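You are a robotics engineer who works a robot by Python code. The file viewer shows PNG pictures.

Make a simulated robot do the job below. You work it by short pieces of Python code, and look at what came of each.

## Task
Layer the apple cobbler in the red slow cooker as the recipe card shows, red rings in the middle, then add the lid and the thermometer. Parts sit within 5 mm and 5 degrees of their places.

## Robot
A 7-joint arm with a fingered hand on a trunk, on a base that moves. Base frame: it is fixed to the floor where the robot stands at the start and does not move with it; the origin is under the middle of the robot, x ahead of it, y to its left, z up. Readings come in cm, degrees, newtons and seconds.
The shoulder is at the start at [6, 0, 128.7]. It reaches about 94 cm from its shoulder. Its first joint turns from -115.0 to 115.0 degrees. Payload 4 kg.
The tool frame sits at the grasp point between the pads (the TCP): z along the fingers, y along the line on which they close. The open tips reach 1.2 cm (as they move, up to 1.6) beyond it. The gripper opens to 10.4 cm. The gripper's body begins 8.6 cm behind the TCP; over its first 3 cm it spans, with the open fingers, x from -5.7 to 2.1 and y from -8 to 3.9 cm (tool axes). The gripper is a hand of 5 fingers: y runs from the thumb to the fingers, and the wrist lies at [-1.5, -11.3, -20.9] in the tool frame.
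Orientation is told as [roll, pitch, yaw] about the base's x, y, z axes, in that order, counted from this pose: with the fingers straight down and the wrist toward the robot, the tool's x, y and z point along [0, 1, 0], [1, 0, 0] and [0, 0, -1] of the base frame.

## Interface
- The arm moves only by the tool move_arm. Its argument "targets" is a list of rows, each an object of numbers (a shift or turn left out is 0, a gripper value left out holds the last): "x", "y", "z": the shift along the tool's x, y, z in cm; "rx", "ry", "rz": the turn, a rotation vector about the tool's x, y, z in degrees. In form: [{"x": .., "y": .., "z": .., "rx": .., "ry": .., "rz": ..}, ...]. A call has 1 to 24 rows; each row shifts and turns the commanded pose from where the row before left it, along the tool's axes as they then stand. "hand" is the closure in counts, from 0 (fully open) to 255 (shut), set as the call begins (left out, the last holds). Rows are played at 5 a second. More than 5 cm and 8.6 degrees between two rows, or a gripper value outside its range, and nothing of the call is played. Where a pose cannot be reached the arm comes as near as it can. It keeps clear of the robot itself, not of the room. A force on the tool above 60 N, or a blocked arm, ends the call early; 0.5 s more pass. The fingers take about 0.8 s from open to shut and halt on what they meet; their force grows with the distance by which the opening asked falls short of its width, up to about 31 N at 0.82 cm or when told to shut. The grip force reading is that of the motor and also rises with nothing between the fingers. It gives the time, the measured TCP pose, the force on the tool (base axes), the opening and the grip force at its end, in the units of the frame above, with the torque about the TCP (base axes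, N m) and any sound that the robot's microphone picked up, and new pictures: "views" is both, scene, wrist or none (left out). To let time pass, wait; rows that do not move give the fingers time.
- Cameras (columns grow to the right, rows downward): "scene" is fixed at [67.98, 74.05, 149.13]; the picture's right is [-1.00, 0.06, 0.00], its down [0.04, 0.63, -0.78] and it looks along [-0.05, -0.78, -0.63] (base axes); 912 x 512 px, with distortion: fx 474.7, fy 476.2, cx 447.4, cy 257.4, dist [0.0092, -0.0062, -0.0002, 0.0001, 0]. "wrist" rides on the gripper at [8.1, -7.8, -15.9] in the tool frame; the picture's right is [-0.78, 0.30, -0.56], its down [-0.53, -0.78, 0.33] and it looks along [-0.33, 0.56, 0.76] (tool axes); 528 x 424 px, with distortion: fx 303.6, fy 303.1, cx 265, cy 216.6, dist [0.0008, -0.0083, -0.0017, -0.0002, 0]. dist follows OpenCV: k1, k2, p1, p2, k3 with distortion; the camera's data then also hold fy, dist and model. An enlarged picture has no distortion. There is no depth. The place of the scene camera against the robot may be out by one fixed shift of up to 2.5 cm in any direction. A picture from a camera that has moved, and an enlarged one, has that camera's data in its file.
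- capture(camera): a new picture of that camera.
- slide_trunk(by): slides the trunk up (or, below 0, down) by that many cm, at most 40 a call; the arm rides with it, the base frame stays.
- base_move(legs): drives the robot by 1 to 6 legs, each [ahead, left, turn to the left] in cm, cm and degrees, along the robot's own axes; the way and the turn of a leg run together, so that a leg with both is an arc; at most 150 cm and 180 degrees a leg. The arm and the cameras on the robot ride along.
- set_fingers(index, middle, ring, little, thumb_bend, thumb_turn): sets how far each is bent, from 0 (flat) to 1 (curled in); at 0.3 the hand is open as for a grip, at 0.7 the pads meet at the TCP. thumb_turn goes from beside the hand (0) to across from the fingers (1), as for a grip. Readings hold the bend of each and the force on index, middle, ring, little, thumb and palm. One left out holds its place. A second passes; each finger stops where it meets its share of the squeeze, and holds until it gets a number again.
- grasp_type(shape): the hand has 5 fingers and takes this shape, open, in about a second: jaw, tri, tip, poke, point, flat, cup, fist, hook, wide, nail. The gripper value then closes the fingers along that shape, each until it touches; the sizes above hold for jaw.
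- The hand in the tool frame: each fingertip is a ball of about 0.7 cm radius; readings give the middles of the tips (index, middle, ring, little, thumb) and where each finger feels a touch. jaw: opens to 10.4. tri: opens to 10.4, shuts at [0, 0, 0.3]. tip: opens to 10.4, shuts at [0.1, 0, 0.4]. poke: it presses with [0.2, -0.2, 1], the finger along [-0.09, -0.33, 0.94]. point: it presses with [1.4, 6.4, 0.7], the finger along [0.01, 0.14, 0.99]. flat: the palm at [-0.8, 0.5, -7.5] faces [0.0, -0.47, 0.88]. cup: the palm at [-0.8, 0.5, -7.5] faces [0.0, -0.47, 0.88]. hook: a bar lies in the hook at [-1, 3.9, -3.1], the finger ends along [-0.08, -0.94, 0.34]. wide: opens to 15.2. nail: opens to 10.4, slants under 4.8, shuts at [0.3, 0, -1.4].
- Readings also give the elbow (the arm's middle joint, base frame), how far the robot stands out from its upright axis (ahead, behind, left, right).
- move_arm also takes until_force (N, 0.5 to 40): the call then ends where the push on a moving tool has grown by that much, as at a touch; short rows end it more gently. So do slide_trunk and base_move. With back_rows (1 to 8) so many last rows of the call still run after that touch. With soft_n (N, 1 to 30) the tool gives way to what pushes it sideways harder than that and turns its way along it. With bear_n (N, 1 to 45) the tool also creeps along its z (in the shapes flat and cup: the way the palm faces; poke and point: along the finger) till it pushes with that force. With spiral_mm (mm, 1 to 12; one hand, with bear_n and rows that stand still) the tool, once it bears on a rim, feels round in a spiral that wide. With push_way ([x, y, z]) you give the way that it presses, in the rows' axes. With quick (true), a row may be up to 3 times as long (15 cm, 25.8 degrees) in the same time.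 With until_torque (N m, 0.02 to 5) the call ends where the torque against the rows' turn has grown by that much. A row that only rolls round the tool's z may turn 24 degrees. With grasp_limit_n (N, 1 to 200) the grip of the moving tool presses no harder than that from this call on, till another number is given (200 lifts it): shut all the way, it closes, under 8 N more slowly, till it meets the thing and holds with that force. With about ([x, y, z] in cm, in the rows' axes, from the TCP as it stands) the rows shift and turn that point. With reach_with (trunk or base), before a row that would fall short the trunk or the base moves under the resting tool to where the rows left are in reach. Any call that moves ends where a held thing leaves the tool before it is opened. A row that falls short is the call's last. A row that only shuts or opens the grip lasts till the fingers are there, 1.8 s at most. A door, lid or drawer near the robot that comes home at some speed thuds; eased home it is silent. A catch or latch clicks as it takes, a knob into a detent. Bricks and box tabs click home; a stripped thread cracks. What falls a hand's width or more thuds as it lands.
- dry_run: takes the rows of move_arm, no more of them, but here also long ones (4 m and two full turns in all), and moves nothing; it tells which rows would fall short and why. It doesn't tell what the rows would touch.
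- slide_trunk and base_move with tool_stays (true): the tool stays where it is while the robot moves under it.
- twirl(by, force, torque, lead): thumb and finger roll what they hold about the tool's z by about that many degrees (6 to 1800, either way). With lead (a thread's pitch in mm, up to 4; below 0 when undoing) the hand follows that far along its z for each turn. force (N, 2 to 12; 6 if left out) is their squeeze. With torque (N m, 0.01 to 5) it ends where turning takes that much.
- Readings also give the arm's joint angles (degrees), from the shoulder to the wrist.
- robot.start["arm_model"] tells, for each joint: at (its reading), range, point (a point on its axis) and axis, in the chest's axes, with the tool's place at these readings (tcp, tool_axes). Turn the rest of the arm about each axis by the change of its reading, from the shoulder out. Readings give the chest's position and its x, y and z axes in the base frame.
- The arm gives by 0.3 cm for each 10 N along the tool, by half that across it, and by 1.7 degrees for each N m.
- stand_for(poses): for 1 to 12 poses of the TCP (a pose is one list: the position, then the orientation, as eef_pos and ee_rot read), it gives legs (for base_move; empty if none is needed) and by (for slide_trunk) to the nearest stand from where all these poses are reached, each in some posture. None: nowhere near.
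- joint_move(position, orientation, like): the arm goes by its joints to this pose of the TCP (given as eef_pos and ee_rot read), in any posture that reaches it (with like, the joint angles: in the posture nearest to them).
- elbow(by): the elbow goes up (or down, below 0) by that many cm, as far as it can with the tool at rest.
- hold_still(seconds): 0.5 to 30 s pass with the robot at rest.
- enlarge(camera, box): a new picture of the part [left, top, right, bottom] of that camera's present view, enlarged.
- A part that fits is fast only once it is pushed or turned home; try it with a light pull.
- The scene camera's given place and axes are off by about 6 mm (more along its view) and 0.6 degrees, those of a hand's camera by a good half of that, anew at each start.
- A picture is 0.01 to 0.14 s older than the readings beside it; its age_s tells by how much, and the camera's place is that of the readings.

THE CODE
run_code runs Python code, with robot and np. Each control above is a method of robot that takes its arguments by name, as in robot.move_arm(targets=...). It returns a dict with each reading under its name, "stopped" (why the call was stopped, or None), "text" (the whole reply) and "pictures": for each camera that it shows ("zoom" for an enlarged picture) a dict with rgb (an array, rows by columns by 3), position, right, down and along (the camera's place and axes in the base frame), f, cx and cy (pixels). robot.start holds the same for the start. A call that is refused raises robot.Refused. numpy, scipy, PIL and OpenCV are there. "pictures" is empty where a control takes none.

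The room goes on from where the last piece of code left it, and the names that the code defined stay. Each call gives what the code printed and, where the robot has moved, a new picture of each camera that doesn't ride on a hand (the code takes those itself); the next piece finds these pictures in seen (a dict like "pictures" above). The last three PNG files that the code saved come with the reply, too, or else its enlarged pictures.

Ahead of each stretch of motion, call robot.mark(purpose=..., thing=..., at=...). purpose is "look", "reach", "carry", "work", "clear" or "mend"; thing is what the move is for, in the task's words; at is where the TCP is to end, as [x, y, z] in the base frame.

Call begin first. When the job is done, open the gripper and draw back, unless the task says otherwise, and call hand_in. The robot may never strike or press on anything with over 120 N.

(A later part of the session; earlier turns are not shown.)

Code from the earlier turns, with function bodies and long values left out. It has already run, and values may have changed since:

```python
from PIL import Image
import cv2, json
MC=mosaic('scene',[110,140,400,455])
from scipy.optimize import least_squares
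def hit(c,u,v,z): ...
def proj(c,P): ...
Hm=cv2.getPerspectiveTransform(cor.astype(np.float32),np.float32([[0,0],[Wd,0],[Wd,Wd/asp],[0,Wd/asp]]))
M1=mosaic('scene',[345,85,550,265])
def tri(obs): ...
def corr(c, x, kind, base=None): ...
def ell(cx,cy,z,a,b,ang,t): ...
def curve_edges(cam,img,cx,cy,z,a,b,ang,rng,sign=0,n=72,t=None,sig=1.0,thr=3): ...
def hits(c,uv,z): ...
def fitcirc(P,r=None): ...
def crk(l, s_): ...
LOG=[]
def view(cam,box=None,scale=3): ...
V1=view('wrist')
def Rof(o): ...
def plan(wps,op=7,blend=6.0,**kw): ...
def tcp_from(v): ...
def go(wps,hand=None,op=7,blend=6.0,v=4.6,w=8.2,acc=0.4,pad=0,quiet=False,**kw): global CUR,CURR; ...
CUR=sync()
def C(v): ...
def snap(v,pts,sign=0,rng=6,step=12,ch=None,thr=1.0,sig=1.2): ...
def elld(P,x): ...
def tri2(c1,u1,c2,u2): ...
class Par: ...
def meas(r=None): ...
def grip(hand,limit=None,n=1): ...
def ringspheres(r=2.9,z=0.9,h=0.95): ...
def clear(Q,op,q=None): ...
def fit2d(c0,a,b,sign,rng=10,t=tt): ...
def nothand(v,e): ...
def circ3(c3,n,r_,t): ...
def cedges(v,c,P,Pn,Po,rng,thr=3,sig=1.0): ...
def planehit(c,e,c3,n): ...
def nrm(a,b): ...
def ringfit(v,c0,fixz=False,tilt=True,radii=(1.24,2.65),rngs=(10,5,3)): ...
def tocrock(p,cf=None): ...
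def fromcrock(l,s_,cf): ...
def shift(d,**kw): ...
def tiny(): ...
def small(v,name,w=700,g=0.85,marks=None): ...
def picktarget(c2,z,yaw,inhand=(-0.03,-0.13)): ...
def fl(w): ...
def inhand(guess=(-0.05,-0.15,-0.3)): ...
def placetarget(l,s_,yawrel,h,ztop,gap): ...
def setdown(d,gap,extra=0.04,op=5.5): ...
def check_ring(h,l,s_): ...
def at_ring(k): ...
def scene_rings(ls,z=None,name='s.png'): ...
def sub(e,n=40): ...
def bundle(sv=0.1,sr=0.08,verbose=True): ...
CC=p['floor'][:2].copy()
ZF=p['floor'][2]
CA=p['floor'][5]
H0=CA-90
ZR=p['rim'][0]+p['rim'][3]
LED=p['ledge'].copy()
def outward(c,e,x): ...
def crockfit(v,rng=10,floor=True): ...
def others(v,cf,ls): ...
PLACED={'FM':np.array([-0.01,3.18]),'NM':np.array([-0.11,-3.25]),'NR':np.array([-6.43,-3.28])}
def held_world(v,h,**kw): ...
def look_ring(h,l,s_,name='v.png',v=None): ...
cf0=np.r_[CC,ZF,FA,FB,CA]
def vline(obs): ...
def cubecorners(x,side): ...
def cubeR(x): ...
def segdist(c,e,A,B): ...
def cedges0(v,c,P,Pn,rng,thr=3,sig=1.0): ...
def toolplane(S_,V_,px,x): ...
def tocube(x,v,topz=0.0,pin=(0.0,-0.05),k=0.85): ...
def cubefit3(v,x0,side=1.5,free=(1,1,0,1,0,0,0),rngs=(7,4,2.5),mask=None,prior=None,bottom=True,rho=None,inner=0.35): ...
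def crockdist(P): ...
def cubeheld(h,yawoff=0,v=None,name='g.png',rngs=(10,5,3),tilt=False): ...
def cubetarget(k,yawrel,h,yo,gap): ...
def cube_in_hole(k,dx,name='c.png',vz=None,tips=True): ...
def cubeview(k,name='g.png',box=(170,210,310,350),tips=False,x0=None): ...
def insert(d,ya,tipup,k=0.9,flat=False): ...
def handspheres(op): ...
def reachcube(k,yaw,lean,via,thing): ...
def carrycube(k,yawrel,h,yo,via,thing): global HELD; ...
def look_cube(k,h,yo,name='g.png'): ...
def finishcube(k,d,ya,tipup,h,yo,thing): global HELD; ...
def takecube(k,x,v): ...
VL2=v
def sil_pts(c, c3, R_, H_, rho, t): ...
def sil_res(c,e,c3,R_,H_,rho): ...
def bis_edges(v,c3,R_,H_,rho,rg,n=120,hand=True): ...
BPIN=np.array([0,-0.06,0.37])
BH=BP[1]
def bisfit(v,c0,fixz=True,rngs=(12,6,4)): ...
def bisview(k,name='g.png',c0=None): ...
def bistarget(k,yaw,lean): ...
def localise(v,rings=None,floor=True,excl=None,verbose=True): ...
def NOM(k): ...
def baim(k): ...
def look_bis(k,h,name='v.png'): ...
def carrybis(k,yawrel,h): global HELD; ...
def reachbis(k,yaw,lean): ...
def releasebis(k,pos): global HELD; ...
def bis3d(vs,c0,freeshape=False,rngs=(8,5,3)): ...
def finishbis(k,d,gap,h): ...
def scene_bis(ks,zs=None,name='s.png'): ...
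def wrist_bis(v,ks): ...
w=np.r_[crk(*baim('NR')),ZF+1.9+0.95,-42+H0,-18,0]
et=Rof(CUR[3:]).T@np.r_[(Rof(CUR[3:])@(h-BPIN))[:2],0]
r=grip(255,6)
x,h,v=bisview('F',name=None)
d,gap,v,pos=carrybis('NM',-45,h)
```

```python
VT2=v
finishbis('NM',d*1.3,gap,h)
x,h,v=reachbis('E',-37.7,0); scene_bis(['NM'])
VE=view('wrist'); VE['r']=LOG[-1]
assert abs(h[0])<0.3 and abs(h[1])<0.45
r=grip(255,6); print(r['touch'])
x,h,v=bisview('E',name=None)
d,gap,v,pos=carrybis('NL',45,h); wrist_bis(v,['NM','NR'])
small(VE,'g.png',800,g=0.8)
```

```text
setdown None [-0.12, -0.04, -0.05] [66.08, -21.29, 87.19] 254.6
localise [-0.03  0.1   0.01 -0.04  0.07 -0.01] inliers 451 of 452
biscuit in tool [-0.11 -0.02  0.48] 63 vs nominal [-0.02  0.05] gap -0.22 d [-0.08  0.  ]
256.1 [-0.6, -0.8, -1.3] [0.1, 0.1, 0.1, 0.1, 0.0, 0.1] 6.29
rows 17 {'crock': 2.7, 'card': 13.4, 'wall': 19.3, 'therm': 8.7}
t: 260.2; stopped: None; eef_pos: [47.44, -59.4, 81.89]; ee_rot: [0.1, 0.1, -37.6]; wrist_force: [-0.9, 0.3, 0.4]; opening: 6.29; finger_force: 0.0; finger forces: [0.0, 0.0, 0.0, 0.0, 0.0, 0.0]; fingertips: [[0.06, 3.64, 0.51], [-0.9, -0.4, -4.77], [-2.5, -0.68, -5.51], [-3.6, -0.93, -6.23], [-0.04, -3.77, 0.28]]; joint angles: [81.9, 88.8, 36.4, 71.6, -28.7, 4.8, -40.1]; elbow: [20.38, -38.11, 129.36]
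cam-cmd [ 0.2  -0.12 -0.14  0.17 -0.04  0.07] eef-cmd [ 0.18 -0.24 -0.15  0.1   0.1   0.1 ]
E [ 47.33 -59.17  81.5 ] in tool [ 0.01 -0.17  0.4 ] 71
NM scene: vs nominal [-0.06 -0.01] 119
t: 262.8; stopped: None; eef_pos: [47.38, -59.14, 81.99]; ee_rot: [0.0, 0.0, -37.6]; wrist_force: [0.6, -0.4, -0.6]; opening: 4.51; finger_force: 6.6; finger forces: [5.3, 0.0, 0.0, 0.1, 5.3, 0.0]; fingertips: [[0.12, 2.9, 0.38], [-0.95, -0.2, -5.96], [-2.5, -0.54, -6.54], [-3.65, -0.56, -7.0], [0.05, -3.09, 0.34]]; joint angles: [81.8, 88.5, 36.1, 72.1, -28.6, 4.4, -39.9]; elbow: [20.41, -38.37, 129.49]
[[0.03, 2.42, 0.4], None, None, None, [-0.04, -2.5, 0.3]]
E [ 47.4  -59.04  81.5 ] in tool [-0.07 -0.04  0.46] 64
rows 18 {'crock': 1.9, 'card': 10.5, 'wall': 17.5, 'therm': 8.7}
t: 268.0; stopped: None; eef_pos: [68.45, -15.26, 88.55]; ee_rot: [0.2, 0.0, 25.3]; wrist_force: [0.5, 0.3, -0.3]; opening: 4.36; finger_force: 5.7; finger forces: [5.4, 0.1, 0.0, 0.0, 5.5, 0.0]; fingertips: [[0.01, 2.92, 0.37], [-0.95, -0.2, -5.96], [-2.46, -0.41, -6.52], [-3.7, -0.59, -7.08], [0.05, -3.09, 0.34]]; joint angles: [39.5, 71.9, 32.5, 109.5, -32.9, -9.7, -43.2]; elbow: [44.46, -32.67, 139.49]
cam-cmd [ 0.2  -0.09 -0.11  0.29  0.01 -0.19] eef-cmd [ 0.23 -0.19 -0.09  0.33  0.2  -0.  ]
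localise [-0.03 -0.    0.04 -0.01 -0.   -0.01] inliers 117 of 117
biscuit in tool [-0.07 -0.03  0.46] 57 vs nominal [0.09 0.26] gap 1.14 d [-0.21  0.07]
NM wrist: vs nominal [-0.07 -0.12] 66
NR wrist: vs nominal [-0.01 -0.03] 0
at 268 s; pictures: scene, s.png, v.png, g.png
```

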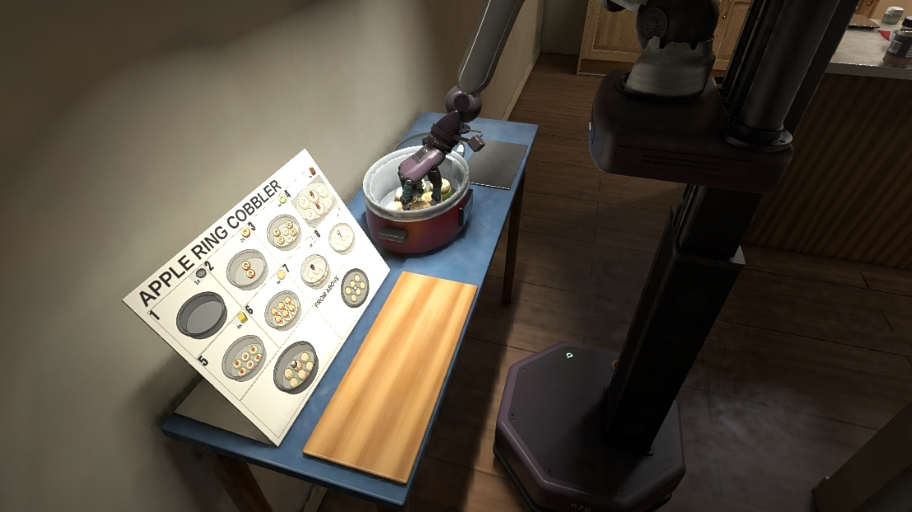

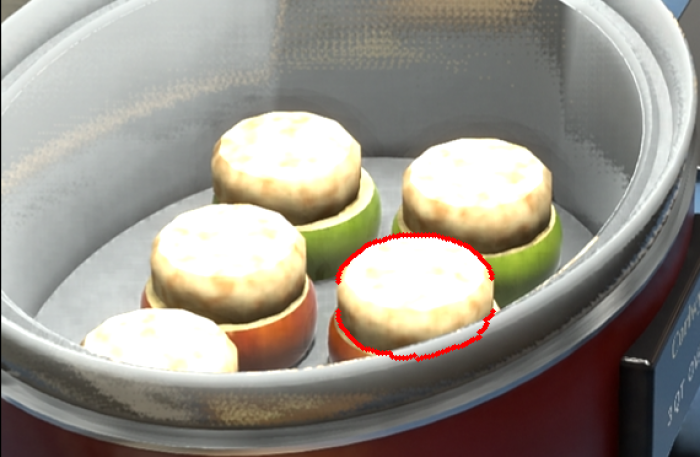

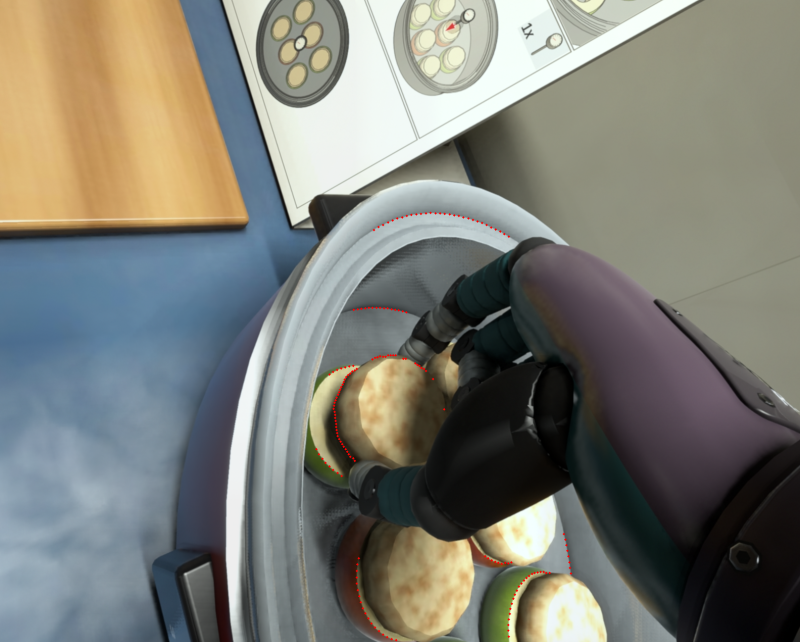

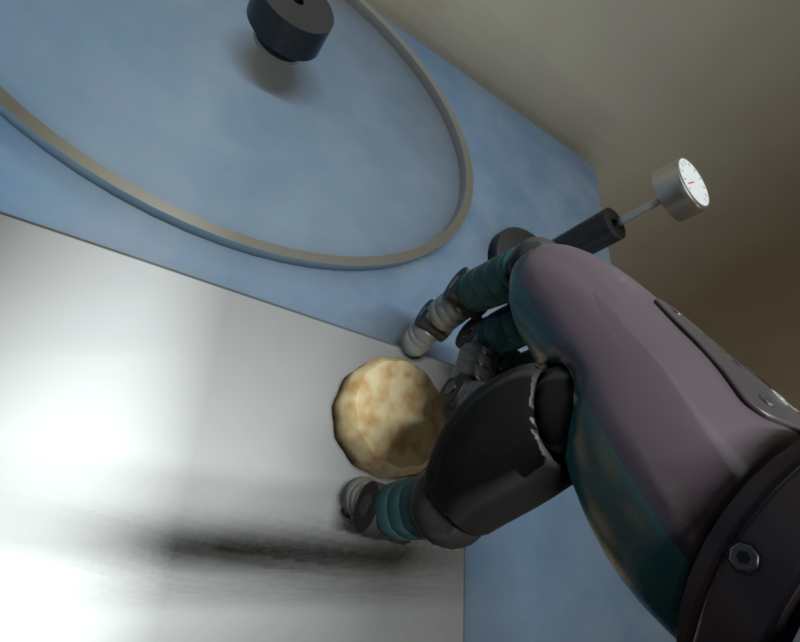

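```python
finishbis('NL',d,gap,h)
def cropz(v,box,k,g=0.6):
    l,t,r_,b=box; return cv2.resize((255*(v['rgb'][t:b,l:r_]/255.)**g).astype(np.uint8),None,fx=k,fy=k,interpolation=cv2.INTER_CUBIC)
a=cropz(VE,(440,0,740,200),2); b=cropz(VL2,(720,100,945,250),8/3); c_=cropz(VE,(1130,280,1430,520),2); d_=cropz(M1,(620,50,770,170),4)
Image.fromarray(np.vstack([np.hstack([a,b[:400,:600]]),np.hstack([c_,d_])])).save('d.png')
T2=np.array([[5,0,-440*5],[0,5,-1090*5],[0,0,1.]]); e_=cv2.warpPerspective(MC['rgb'],T2@Hm,(700,750),flags=cv2.INTER_CUBIC)
T3=np.array([[5,0,-1840*5],[0,5,-555*5],[0,0,1.]]); f_=cv2.warpPerspective(MC['rgb'],T3@Hm,(600,750),flags=cv2.INTER_CUBIC)
Image.fromarray(np.hstack([e_,f_])).save('e.png')
```

```text
setdown None [0.39, 0.19, -0.27] [68.19, -15.02, 87.16] 269.6
localise [ 0.02 -0.05 -0.    0.    0.01 -0.02] inliers 102 of 102
biscuit in tool [-0.08 -0.02  0.46] 62 vs nominal [ 0.09 -0.05] gap -0.18 d [ 0.08 -0.03]
271.1 [-0.3, 0.2, -0.3] [0.1, 0.1, 0.0, 0.0, 0.0, 0.0] 6.18
at 271 s; pictures: scene, d.png, e.png
```

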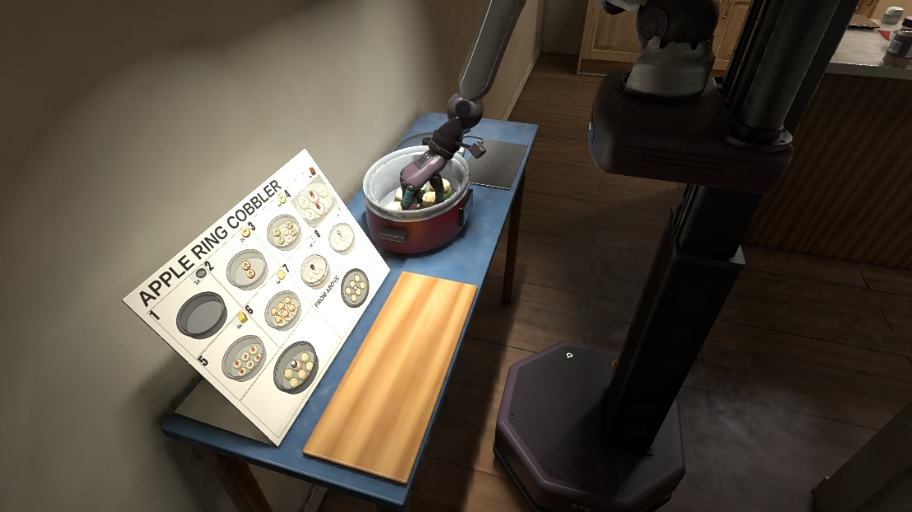

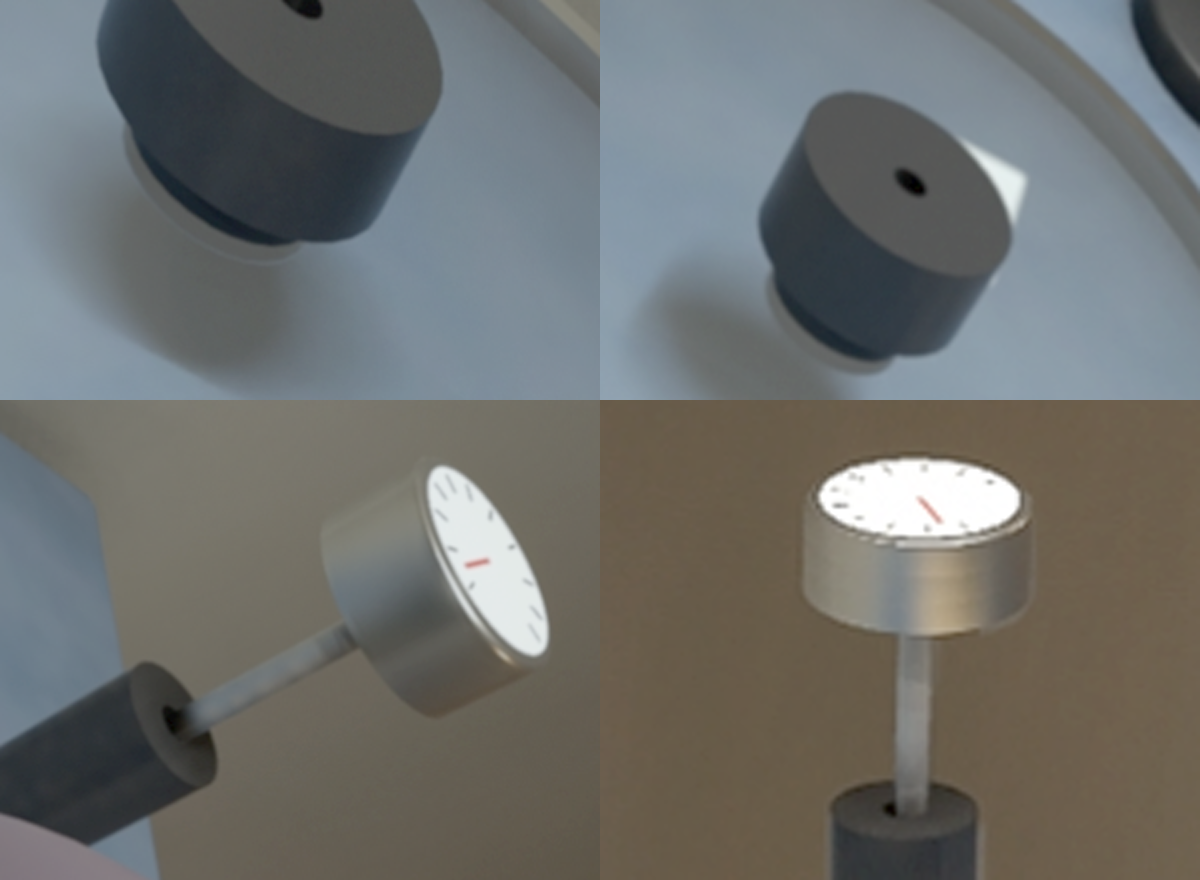

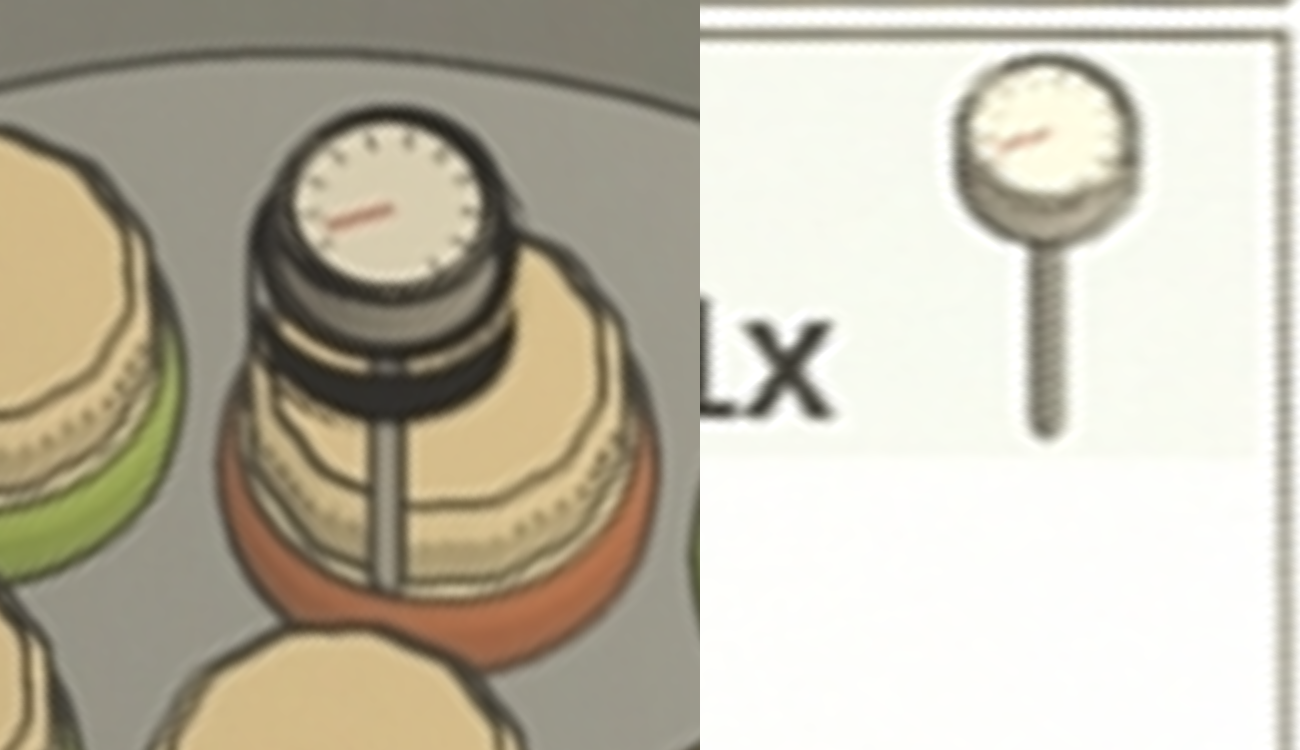

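```python
def warm(v): 
    a=v['rgb'].astype(float); return 120*(a[...,0]-a[...,2])/(a.sum(2)/3+20)
LV=[V1,VL2,VE,M1]
LID=np.array([65.8,-57.4,80.7,13.95,10.95,70.5]); LW=0.55
def lid_edges(v,L,W_,rg):
    c=C(v); g=v.setdefault('warm',warm(v))
    eo=curve_edges(c,g,*L,rg,-1,n=200,thr=2.0); ei=curve_edges(c,g,L[0],L[1],L[2],L[3]-W_,L[4]-W_,L[5],rg,1,n=200,thr=2.0)
    eo=eo[nothand(v,eo)]; ei=ei[nothand(v,ei)]
    eo=eo[outward(c,eo,L)>-0.05]; ei=ei[outward(c,ei,L)<0.05]
    ok=lambda e: e[elld(hits(c,e,ZR),np.r_[CC,0,15.3,12.2,CA])>0] if L[2]<85 else e
    return ok(eo),ok(ei)
for rg in (14,7,4):
    E=[(v,*lid_edges(v,LID,LW,rg)) for v in LV]
    def f(x):
        o=[]
        for i,(v,eo,ei) in enumerate(E):
            L=x[:6].copy(); L[:2]+=x[7+2*i:9+2*i]; Li=L.copy(); Li[3:5]-=x[6]; c=C(v)
            o+=[elld(hits(c,eo,L[2]),L),elld(hits(c,ei,L[2]),Li)]
        return np.concatenate(o+[x[7:]*0.5])
    so=least_squares(f,np.r_[LID,LW,np.zeros(8)],loss='cauchy',f_scale=0.05); LID=so.x[:6]; LW=so.x[6]
print(LID.round(2),LW.round(2),so.x[7:].round(2),np.median(np.abs(so.fun)),[(len(a),len(b)) for _,a,b in E])
KN,_=tri([(C(M1),(497.3,331.7)),(C(V1),(694,406)),(C(VL2),(720+310/8*3,100+181/8*3))]); print('knob',KN.round(2),_)
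for v,pts in ((VE,[(440+442/2,80/2),(440+385/2,134/2),(440+290/2,103/2),(440+200/2,45/2),(440+415/2,10/2)]),):
    print('knob top',fitcirc(hits(C(v),np.array(pts),KN[2])))
    for z in (82.4,82.6,82.8): print(z,fitcirc(hits(C(v),np.array([(440+100/2,65/2),(440+150/2,155/2),(440+230/2,215/2),(440+320/2,241/2),(440+365/2,230/2)]),z),1.75))
im=V1['rgb'][260:620,460:850].copy()
for e in list(E[0][1])+list(E[0][2]): cv2.circle(im,(int(e[0])-460,int(e[1])-260),1,(255,0,0),-1)
Image.fromarray(cv2.resize(im,None,fx=2,fy=2)).save('d.png')
```

```text
[ 65.87 -57.47  80.63  13.76  10.87  70.55] 0.52 [ 0.06  0.01 -0.06  0.13  0.07 -0.07 -0.1  -0.01] 0.018686461044671213 [(102, 90), (122, 36), (59, 55), (90, 10)]
knob [ 65.81 -57.35  84.49] [0.01915406 0.06375935 0.04704412]
knob top (array([ 65.91905516, -57.29317152,   1.8366948 ]), np.float64(0.019221715082699875))
82.4 (array([ 66.45961372, -57.64005168,   1.2645187 ]), np.float64(0.013781975112023614))
82.6 (array([ 66.22366169, -57.53085599,   1.24823941]), np.float64(0.01659069125467294))
82.8 (array([ 65.9870534 , -57.42320369,   1.23196013]), np.float64(0.015157076737388753))
at 271 s; pictures: d.png
```

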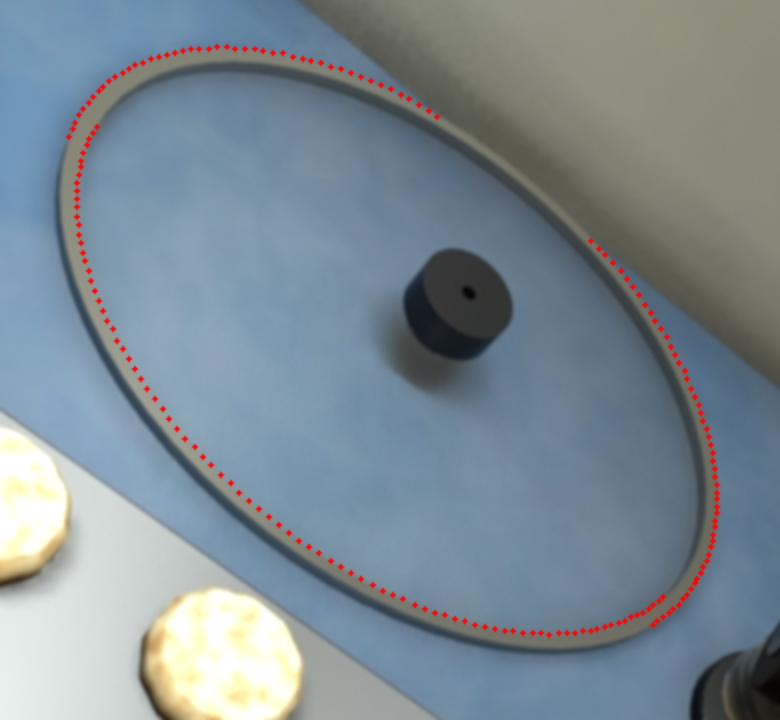

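```python
print('handle',[tocrock(hit(C(M1),*q,z)).round(1) for q in ((202,893),(350,918)) for z in (87.5,88.5)])
KZ=84.48
g_=np.r_[np.r_[65.83,-57.37,KZ-0.75]-Rof([-25,0,0])@BPIN-[0.15,-0.1,-0.07],-25,0,0]
robot.mark(purpose='reach',thing='lid',at=fl(g_))
r=go([[*CUR[:2],98.5,*CUR[3:],5],[*(g_[:2]+[0,1]),98.5,-18,0,0,8],g_],op=6.2); m=meas()
VK=view('wrist'); VK['r']=r; tp,Rt=tcp_from(VK)
xk,e=ringfit(VK,np.r_[65.83,-57.37,KZ],fixz=True,tilt=False,radii=(0.3,1.8),rngs=(10,5,3)); print('knob',xk.round(2),len(e),'in tool',(Rt.T@(xk[:3]-tp)).round(2))
small(VK,'v.png',1000,g=0.7,marks=e)
scene_bis(['FR','FM','NR','NM'])
```

```text
handle [array([16.7,  2.9]), array([17.9,  2.3]), array([16.6, -2.6]), array([17.8, -3.1])]
rows 17 {'crock': 1.9, 'card': 10.1, 'wall': 6.4, 'therm': 11.8}
t: 275.9; stopped: None; eef_pos: [65.98, -57.25, 83.98]; ee_rot: [0.1, 0.3, -24.6]; wrist_force: [-0.3, -0.3, -0.6]; opening: 6.18; finger_force: 0.0; finger forces: [0.0, 0.0, 0.0, 0.0, 0.0, 0.0]; fingertips: [[0.01, 3.71, 0.46], [-0.84, -0.26, -4.65], [-2.59, -0.7, -5.63], [-3.55, -0.8, -6.17], [0.01, -3.8, 0.26]]; joint angles: [59.8, 90.7, 38.0, 56.5, -25.4, 14.2, -38.6]; elbow: [33.86, -38.17, 128.18]
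cam-cmd [ 0.19  0.06 -0.37  0.35 -0.01  0.43] eef-cmd [ 0.25  0.05 -0.19  0.4   0.1   0.3 ]
knob [ 65.83 -57.47  84.25  -0.     0.  ] 160 in tool [-0.25  0.01 -0.45]
FR scene: vs nominal [0.05 0.12] 103
FM scene: vs nominal [-0.21 -0.12] 114
NR scene: vs nominal [-0.03 -0.13] 108
NM scene: vs nominal [-0.07 -0.02] 114
at 276 s; pictures: scene, v.png, s.png
```

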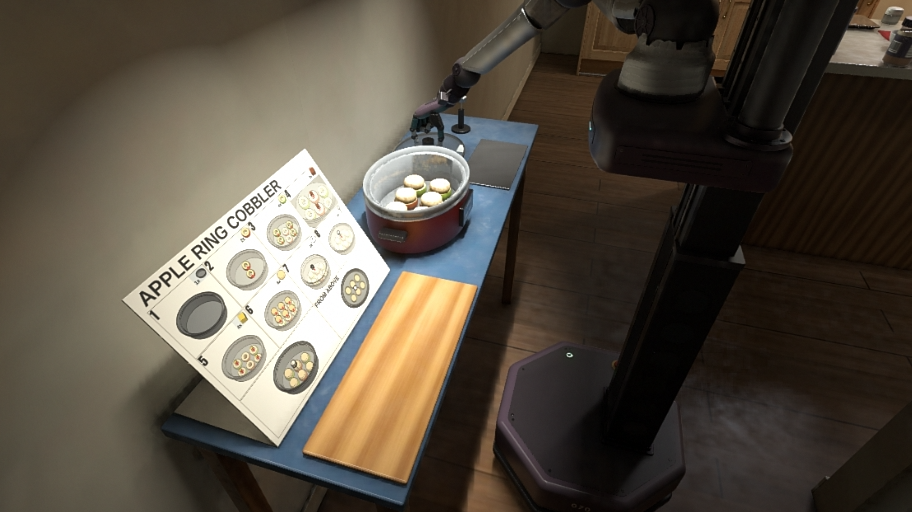

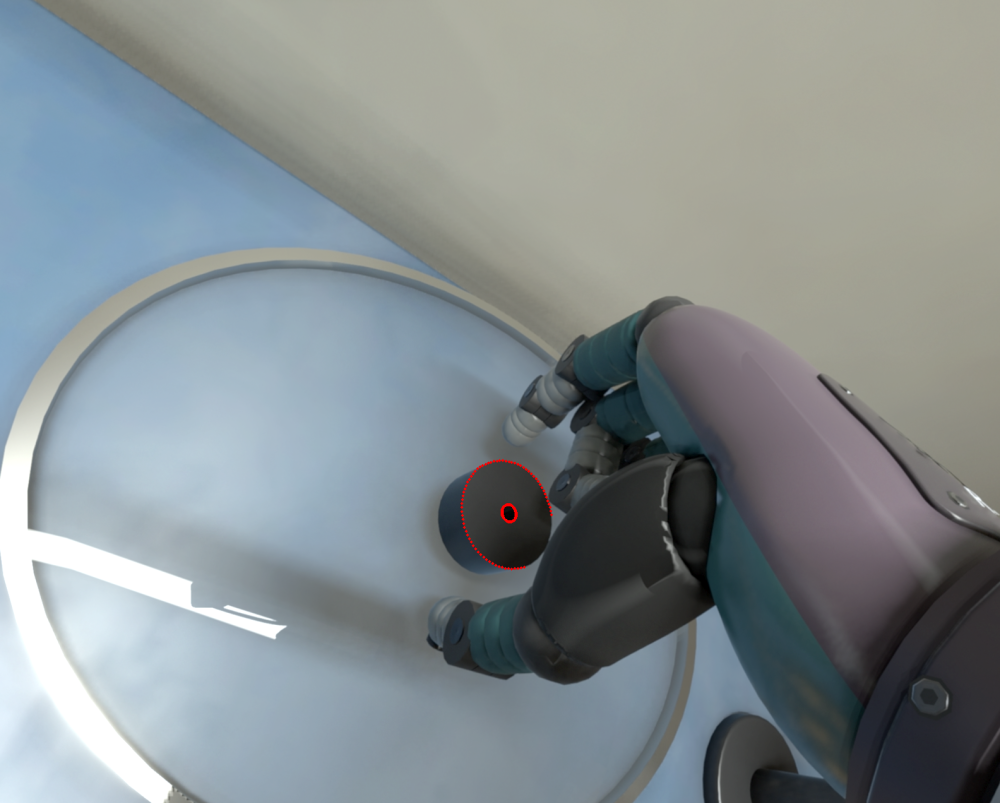

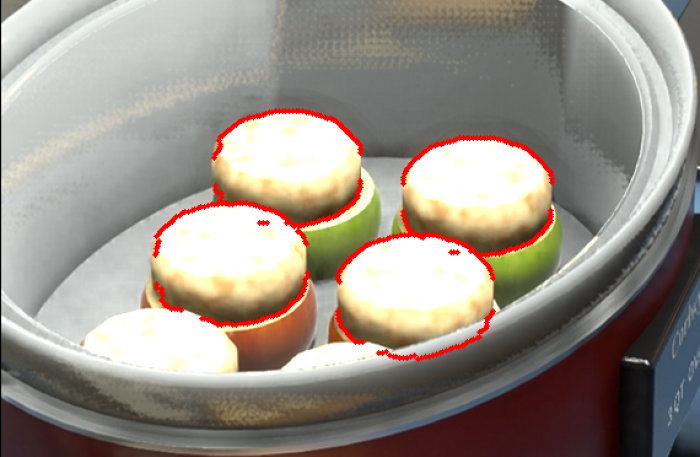

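```python
def knobview(c0,name=None,r_=1.8):
    v=view('wrist',[220,220,320,320],5); tp,Rt=tcp_from(v)
    xk,e=ringfit(v,tp+Rt@np.array(c0),tilt=False,radii=(0.3,r_),rngs=(14,6,3)); hk=Rt.T@(xk[:3]-tp); print('knob',xk[:3].round(2),len(e),'in tool',hk.round(2))
    if name: small(v,name,500,g=0.6,marks=e)
    return hk
r=go([CUR+np.r_[Rof(CUR[3:])@[-0.2,0.03,0],0,0,0]],v=0.3,op=6.2,quiet=True); meas()
hk=knobview([-0.03,0,-0.45])
assert abs(hk[0])<0.15
r=grip(255,18); print(r['touch'])
hk=knobview(hk,'g.png')
```

```text
cam-cmd [ 0.11  0.03 -0.38  0.5  -0.04  0.47] eef-cmd [ 0.12 -0.03 -0.16  0.4   0.1   0.3 ]
knob [ 65.75 -57.48  84.23] 168 in tool [-0.03 -0.03 -0.44]
t: 278.6; stopped: None; eef_pos: [65.83, -57.55, 83.99]; ee_rot: [0.1, 0.3, -24.7]; wrist_force: [1.6, -0.8, -0.9]; opening: 2.82; finger_force: 15.2; finger forces: [11.6, 0.0, 0.0, 0.1, 10.1, 0.0]; fingertips: [[0.01, 1.99, 0.45], [-0.8, -0.25, -4.98], [-2.5, -0.64, -5.91], [-3.61, -0.73, -6.47], [0.02, -2.5, 0.3]]; joint angles: [59.9, 90.8, 38.2, 56.0, -25.4, 14.4, -38.8]; elbow: [33.86, -38.17, 128.18]
[[0.1, 1.59, 0.42], None, None, None, [-0.13, -2.03, 0.32]]
knob [ 65.72 -57.45  84.23] 168 in tool [ 0.   -0.12 -0.46]
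at 279 s; pictures: scene, g.png
```

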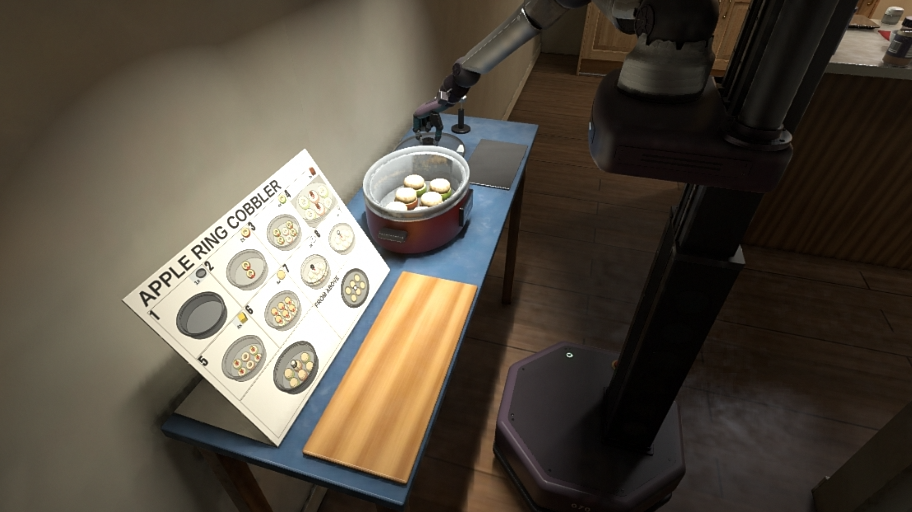

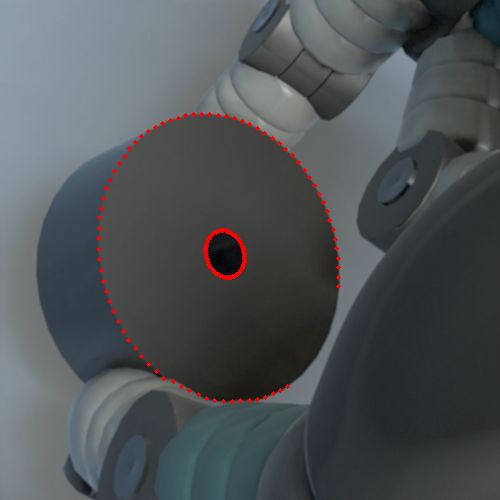

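```python
def lidfit(v,x0,tilt=True,rngs=(14,7,4),vs=None):
    # x=[cx,cy,z of band top,yaw,sx,sy]; fits band edges (all colour channels)
    x=np.array(x0,float); t=np.linspace(0,2*np.pi,200,endpoint=False); vs=[v] if vs is None else vs
    def frame(x):
        n=nrm(x[4],x[5]); a=np.array([np.cos(np.radians(x[3])),np.sin(np.radians(x[3])),0]); a-=n*(a@n); a/=np.linalg.norm(a); return a,np.cross(n,a),n
    for rg in rngs:
        a,b,n=frame(x); E=[]
        for v_ in vs:
            c=C(v_)
            for W_,sg in ((0,1),(LW,-1)):
                cur=lambda t: x[:3]+np.outer(np.cos(t)*(LID[3]-W_),a)+np.outer(np.sin(t)*(LID[4]-W_),b)
                P=cur(t); dd=P-c['position']; dd/=np.linalg.norm(dd,axis=1)[:,None]; no=np.outer(np.cos(t)/LID[3],a)+np.outer(np.sin(t)/LID[4],b); no/=np.linalg.norm(no,axis=1)[:,None]
                ok=((dd*no).sum(1)*sg>-0.02)&((P-c['position'])@c['along']>3)
                if ok.sum(): 
                    e=cedges0(v_,c,P[ok],cur(t+1e-3)[ok],rg*(1 if v_['kind']=='wrist' else 0.5),thr=2.5); E.append((c,W_,e[nothand(v_,e)]))
        def f(y):
            a,b,n=frame(y); o=[]
            for c,W_,e in E:
                if len(e): P=planehit(c,e,y[:3],n)-y[:3]; o.append(elld(np.stack([P@a,P@b],1),np.array([0,0,0,LID[3]-W_,LID[4]-W_,0])))
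            return np.concatenate(o+[[(y[2]-x0[2])*0.05,(y[3]-x0[3])*0.01],y[4:]*(0.3 if tilt else 300)])
        so=least_squares(f,x,loss='cauchy',f_scale=0.06 if rg==rngs[0] else 0.025); x=so.x
    e=np.vstack([e for c,W_,e in E]); inl=np.abs(so.fun[:len(e)])<0.06; nw=sum(len(e) for c,W_,e in E[:2])
    return x,e[:nw][inl[:nw]],inl.sum()
xl,e,n=lidfit(VK,[65.83,-57.45,80.45,70.3,0,0],tilt=False); tp,Rt=tcp_from(VK); print('lid on table',xl.round(2),n,'knob top over band',84.25-xl[2])
robot.mark(purpose='carry',thing='lid',at=fl(np.r_[CC,ZF+LED[0]+3.85]))
r=go([CUR+[-0.2,0.05,2.2,0,0,0]],v=1.0,op=3.6,pad=2); print(r['mean force'],r['touch']); meas()
VK2=view('wrist'); tp,Rt=tcp_from(VK2); hk=knobview(hk)
xl,e,n=lidfit(VK2,[*(tp+Rt@hk-[0,0,3.82]),70.3,0,0]); print('lid',xl[:4].round(2),'tilt',np.degrees(xl[4:]).round(2),n,'in tool',(Rt.T@(xl[:3]-tp)).round(2))
small(VK2,'v.png',800,g=0.7,marks=e)
```

```text
lid on table [ 65.75 -57.33  80.66  69.69   0.     0.  ] 105 knob top over band 3.594913059377106
rows 7 {'crock': 9.6, 'card': 42.0, 'wall': 6.9, 'therm': 11.7}
t: 280.1; stopped: None; eef_pos: [65.74, -57.42, 86.17]; ee_rot: [0.1, 0.3, -24.6]; wrist_force: [1.0, 0.0, -4.4]; opening: 2.59; finger_force: 18.3; finger forces: [16.4, 0.0, 0.1, 0.1, 16.2, 0.0]; fingertips: [[0.32, 1.86, 0.47], [-0.77, -0.19, -5.79], [-2.58, -0.5, -6.5], [-3.67, -0.68, -7.16], [0.13, -2.42, 0.32]]; joint angles: [60.5, 87.2, 37.5, 59.5, -24.9, 14.4, -37.5]; elbow: [33.4, -38.29, 130.41]
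[-0.07, -0.43, -4.15] [[0.4, 1.49, 0.47], None, None, None, [0.01, -1.9, 0.3]]
cam-cmd [ 0.18  0.02 -0.18  0.31  0.02  0.37] eef-cmd [ 0.26  0.02 -0.2   0.4   0.1   0.3 ]
knob [ 65.65 -57.28  86.46] 177 in tool [ 0.12 -0.06 -0.27]
lid [ 65.74 -57.22  82.42  71.22] tilt [0.23 1.2 ] 79 in tool [0.21 0.02 3.77]
at 280 s; pictures: scene, v.png
```

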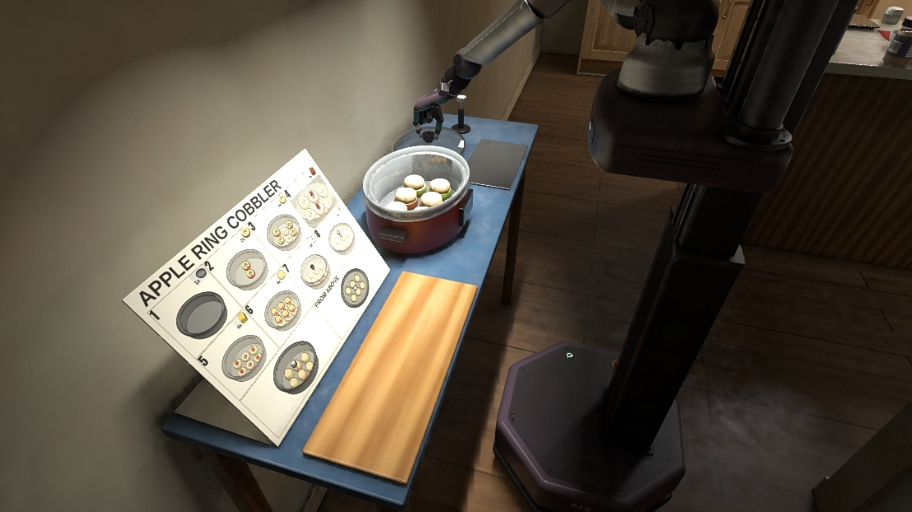

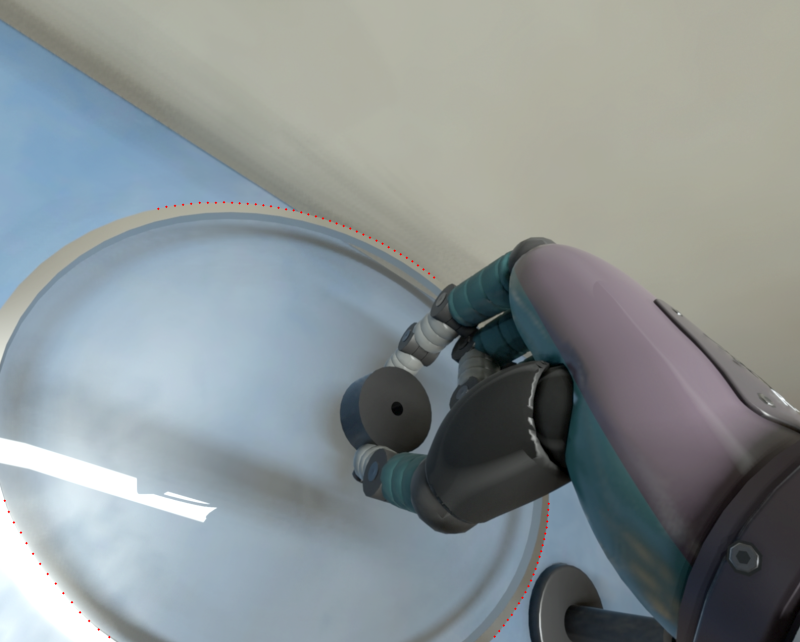

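```python
Rt=Rof(CUR[3:]); HELD=np.array([[*(Rt.T@q+[0.15,0,4.0]),0.35] for q in ell(0,0,0,13.5,10.6,70.5,np.linspace(0,2*np.pi,48,endpoint=False))])
hl=np.array([0.15,-0.04,3.6]); o3=[CUR[3]-0.6,0,0]; o=Rof(o3)@hl
p_=np.r_[CC-o[:2]-[0.1,0.1],ZR+1.0+0.5-o[2]+0.15,o3]
wps=[[CUR[0]-0.8,CUR[1]-0.3,101,CUR[3],0,0,3.5],[*p_[:2],101,*o3,3],p_]
Q,rows=plan(wps,op=3.6,v=3.3,acc=0.3)
HS=HELD; cl=[(crockdist(w[:3]+HS[:,:3]@Rof(w[3:]).T)-0.35).min().round(1) for w in Q]; print(cl)
r=go(wps,op=3.6,v=3.3,acc=0.3,pad=2); print(r['mean force'],r['touch']); meas()
VK3=view('wrist'); SK=view('scene',[355,125,480,230],6); hk=knobview(hk)
small(VK3,'v.png',1000,g=1.0); small(SK,'s.png',900,g=1.0)
```

```text
rows 19 clear {'crock': 0.9, 'card': 7.3, 'wall': 0.8, 'therm': 3.0}
[np.float64(3.3), np.float64(3.3), np.float64(3.4), np.float64(3.8), np.float64(5.7), np.float64(6.1), np.float64(4.2), np.float64(3.7), np.float64(3.7), np.float64(3.7), np.float64(3.7), np.float64(3.7), np.float64(3.7), np.float64(3.7), np.float64(3.7), np.float64(3.6), np.float64(2.6), np.float64(1.5), np.float64(0.9)]
rows 21 {'crock': 0.9, 'card': 7.3, 'wall': 0.8, 'therm': 3.0}
t: 285.4; stopped: None; eef_pos: [68.85, -22.47, 98.12]; ee_rot: [0.0, 0.3, -25.2]; wrist_force: [0.9, 0.1, -4.4]; opening: 2.59; finger_force: 18.0; finger forces: [15.5, 0.0, 0.0, 0.0, 15.6, 0.0]; fingertips: [[0.32, 1.86, 0.47], [-0.77, -0.19, -5.79], [-2.58, -0.5, -6.5], [-3.67, -0.68, -7.16], [0.25, -2.35, 0.24]]; joint angles: [12.0, 45.8, 5.8, 119.8, 4.6, -22.4, -8.8]; elbow: [49.22, -17.06, 153.19]
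[0.18, -0.02, -4.49] [[0.42, 1.52, 0.51], None, None, None, [0.22, -1.94, 0.31]]
cam-cmd [ 0.    0.14 -0.25  0.4  -0.09  0.36] eef-cmd [ 0.01  0.11 -0.12  0.4   0.    0.3 ]
knob [ 68.9  -22.24  98.15] 175 in tool [ 0.2  -0.03 -0.16]
at 285 s; pictures: scene, v.png, s.png
```

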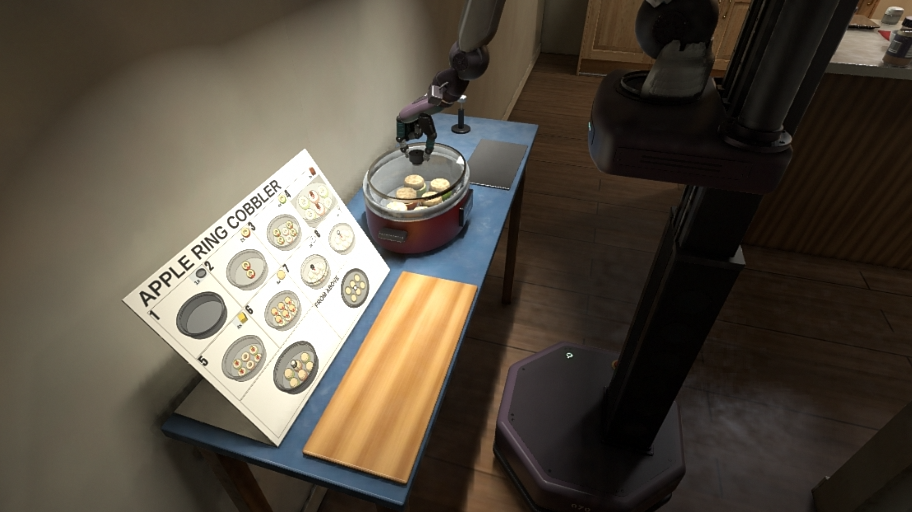

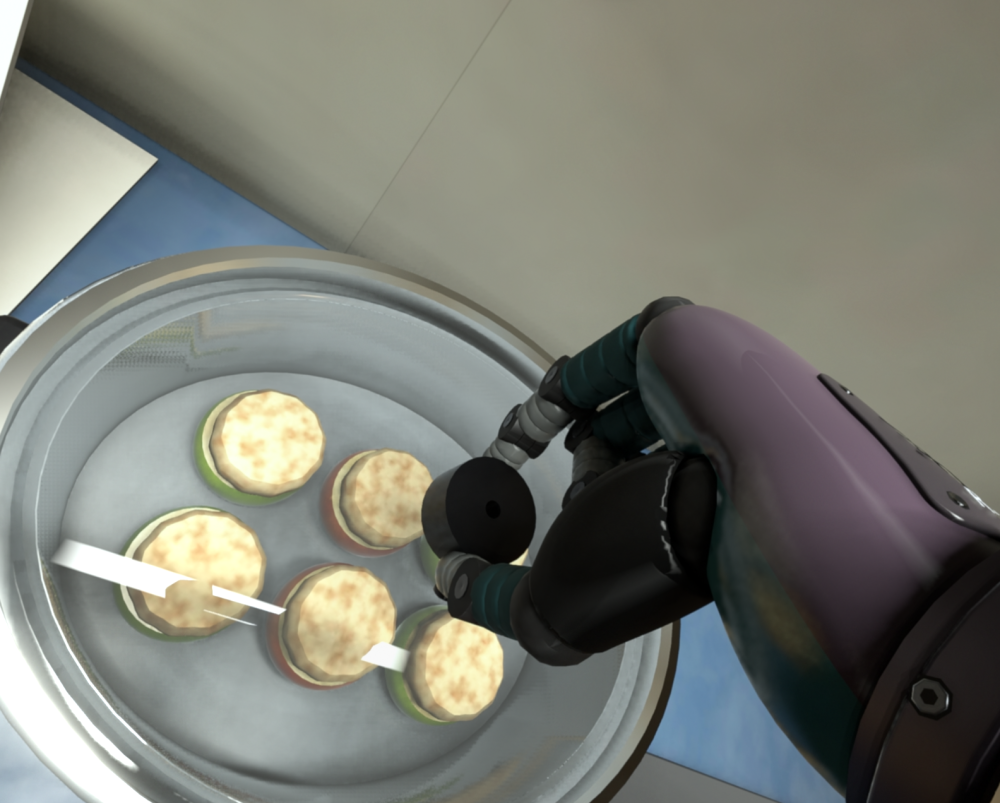

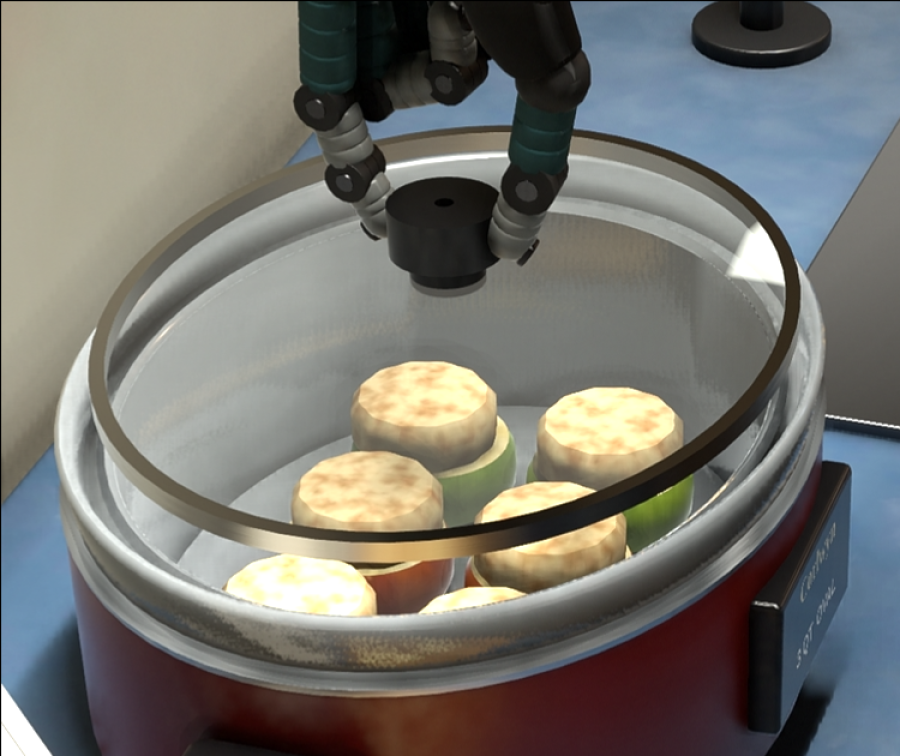

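```python
ec=localise(VK3); wrist_bis(VK3,['FL','FM','NL','NM','NR']); others(VK3,cf0,[])
tp,Rt=tcp_from(corr(VK3,VK3['dx'],'wrist')); kn=tp+Rt@hk; print('knob',tocrock(kn).round(2),kn[2].round(2))
x0=[*(kn-[0,0,3.85]),70.2,0,0]
xl,e,n=lidfit(VK3,x0,vs=[VK3,SK],rngs=(20,10,5)); print('lid',tocrock(xl).round(2),xl[2].round(2),'yaw',round(xl[3]-CA,2),'tilt',np.degrees(xl[4:]).round(2),n)
xl2,e2,n=lidfit(SK,xl,vs=[SK],rngs=(8,5)); print('scene only',tocrock(xl2).round(2),xl2[2].round(2),round(xl2[3]-CA,2),np.degrees(xl2[4:]).round(2),n)
print('knob from lid',tocrock(xl[:3]+3.85*nrm(*xl[4:])).round(2))
small(VK3,'v.png',700,g=1.0,marks=e); small(SK,'s.png',700,g=1.0,marks=e2)
```

```text
localise [ 0.03 -0.01 -0.03  0.03  0.03 -0.01] inliers 388 of 394
FL wrist: vs nominal [ 0.01 -0.14] 118
FM wrist: vs nominal [-0.14 -0.14] 99
NL wrist: vs nominal [ 0.16 -0.12] 105
NM wrist: vs nominal [-0.02 -0.15] 112
NR wrist: vs nominal [ 0.09 -0.14] 49
knob [ 0.04 -0.08] 98.2
lid [-0.21 -0.08] 94.33 yaw 0.48 tilt [-0.17 -0.16] 191
scene only [-0.22 -0.06] 94.31 0.08 [-0.17 -0.14] 140
knob from lid [-0.22 -0.08]
at 285 s; pictures: v.png, s.png
```

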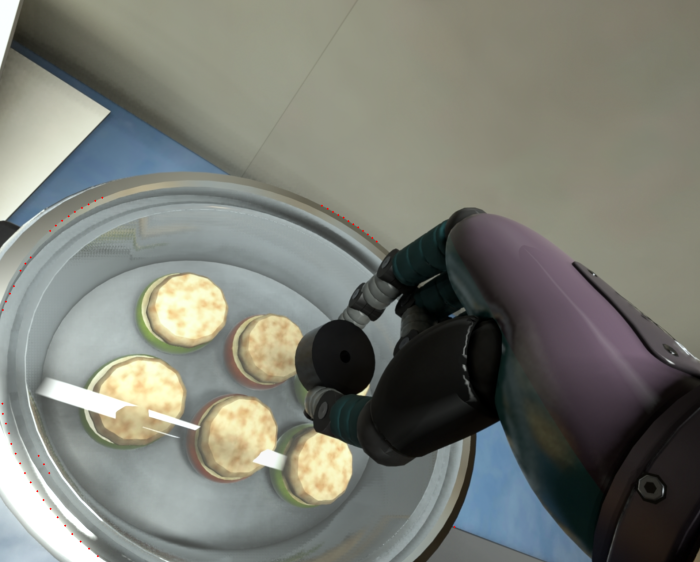

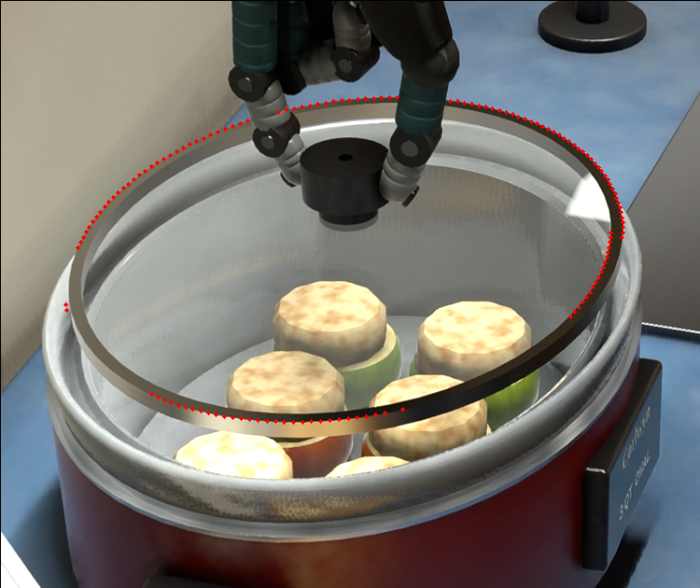

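```python
xs_,es=ringfit(SK,kn,fixz=True,tilt=False,radii=(0.3,1.8),rngs=(5,3)); vz=view('wrist',[220,220,320,320],5); vz['dx']=VK3['dx']
xw_,ew=ringfit(vz,kn,tilt=False,radii=(0.3,1.8),rngs=(8,4))
P,res=tri([(C(SK),proj(C(SK),xs_[:3])[0]),(C(vz),proj(C(vz),xw_[:3])[0])]); print('knob tri',tocrock(P).round(2),P[2].round(2),res.round(2))
k=900/SK['rgb'].shape[1]
top=np.array([(89,370),(110,305),(190,228),(300,160),(480,125),(600,133),(700,170),(770,225),(800,295)])/k
inn=np.array([(107,390),(130,450),(200,495),(300,525),(400,533),(520,520),(640,470),(740,395),(783,310)])/k
et=snap(SK,top[:4],0,rng=4,step=8); et=np.vstack([et,snap(SK,top[4:],0,rng=4,step=8)]); ei=snap(SK,inn,0,rng=4,step=8); c=C(SK)
def f(y):
    n=nrm(y[4],y[5]); a=np.array([np.cos(np.radians(y[3])),np.sin(np.radians(y[3])),0]); a-=n*(a@n); a/=np.linalg.norm(a); b=np.cross(n,a); o=[]
    for e,W_ in ((et,0),(ei,LW)):
        Pp=planehit(c,e,y[:3],n)-y[:3]; o.append(elld(np.stack([Pp@a,Pp@b],1),np.array([0,0,0,LID[3]-W_,LID[4]-W_,0])))
    return np.concatenate(o+[(y[:3]+3.85*n-P)*3])
so=least_squares(f,[*(P-[0,0,3.85]),70,0,0],loss='soft_l1',f_scale=0.04); xl=so.x
print('lid',tocrock(xl).round(2),xl[2].round(2),'yaw',round(xl[3]-CA,2),'tilt',np.degrees(xl[4:]).round(2),np.median(np.abs(so.fun)).round(3),so.fun[-3:].round(2))
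small(SK,'s.png',750,g=1.0,marks=list(et)+list(ei))
```

```text
knob tri [0.01 0.03] 98.15 [0.08 0.08]
lid [ 0.02 -0.21] 94.63 yaw 4.26 tilt [ 0.59 -1.42] 0.039 [-0.55 -0.02  0.99]
at 285 s; pictures: s.png
```

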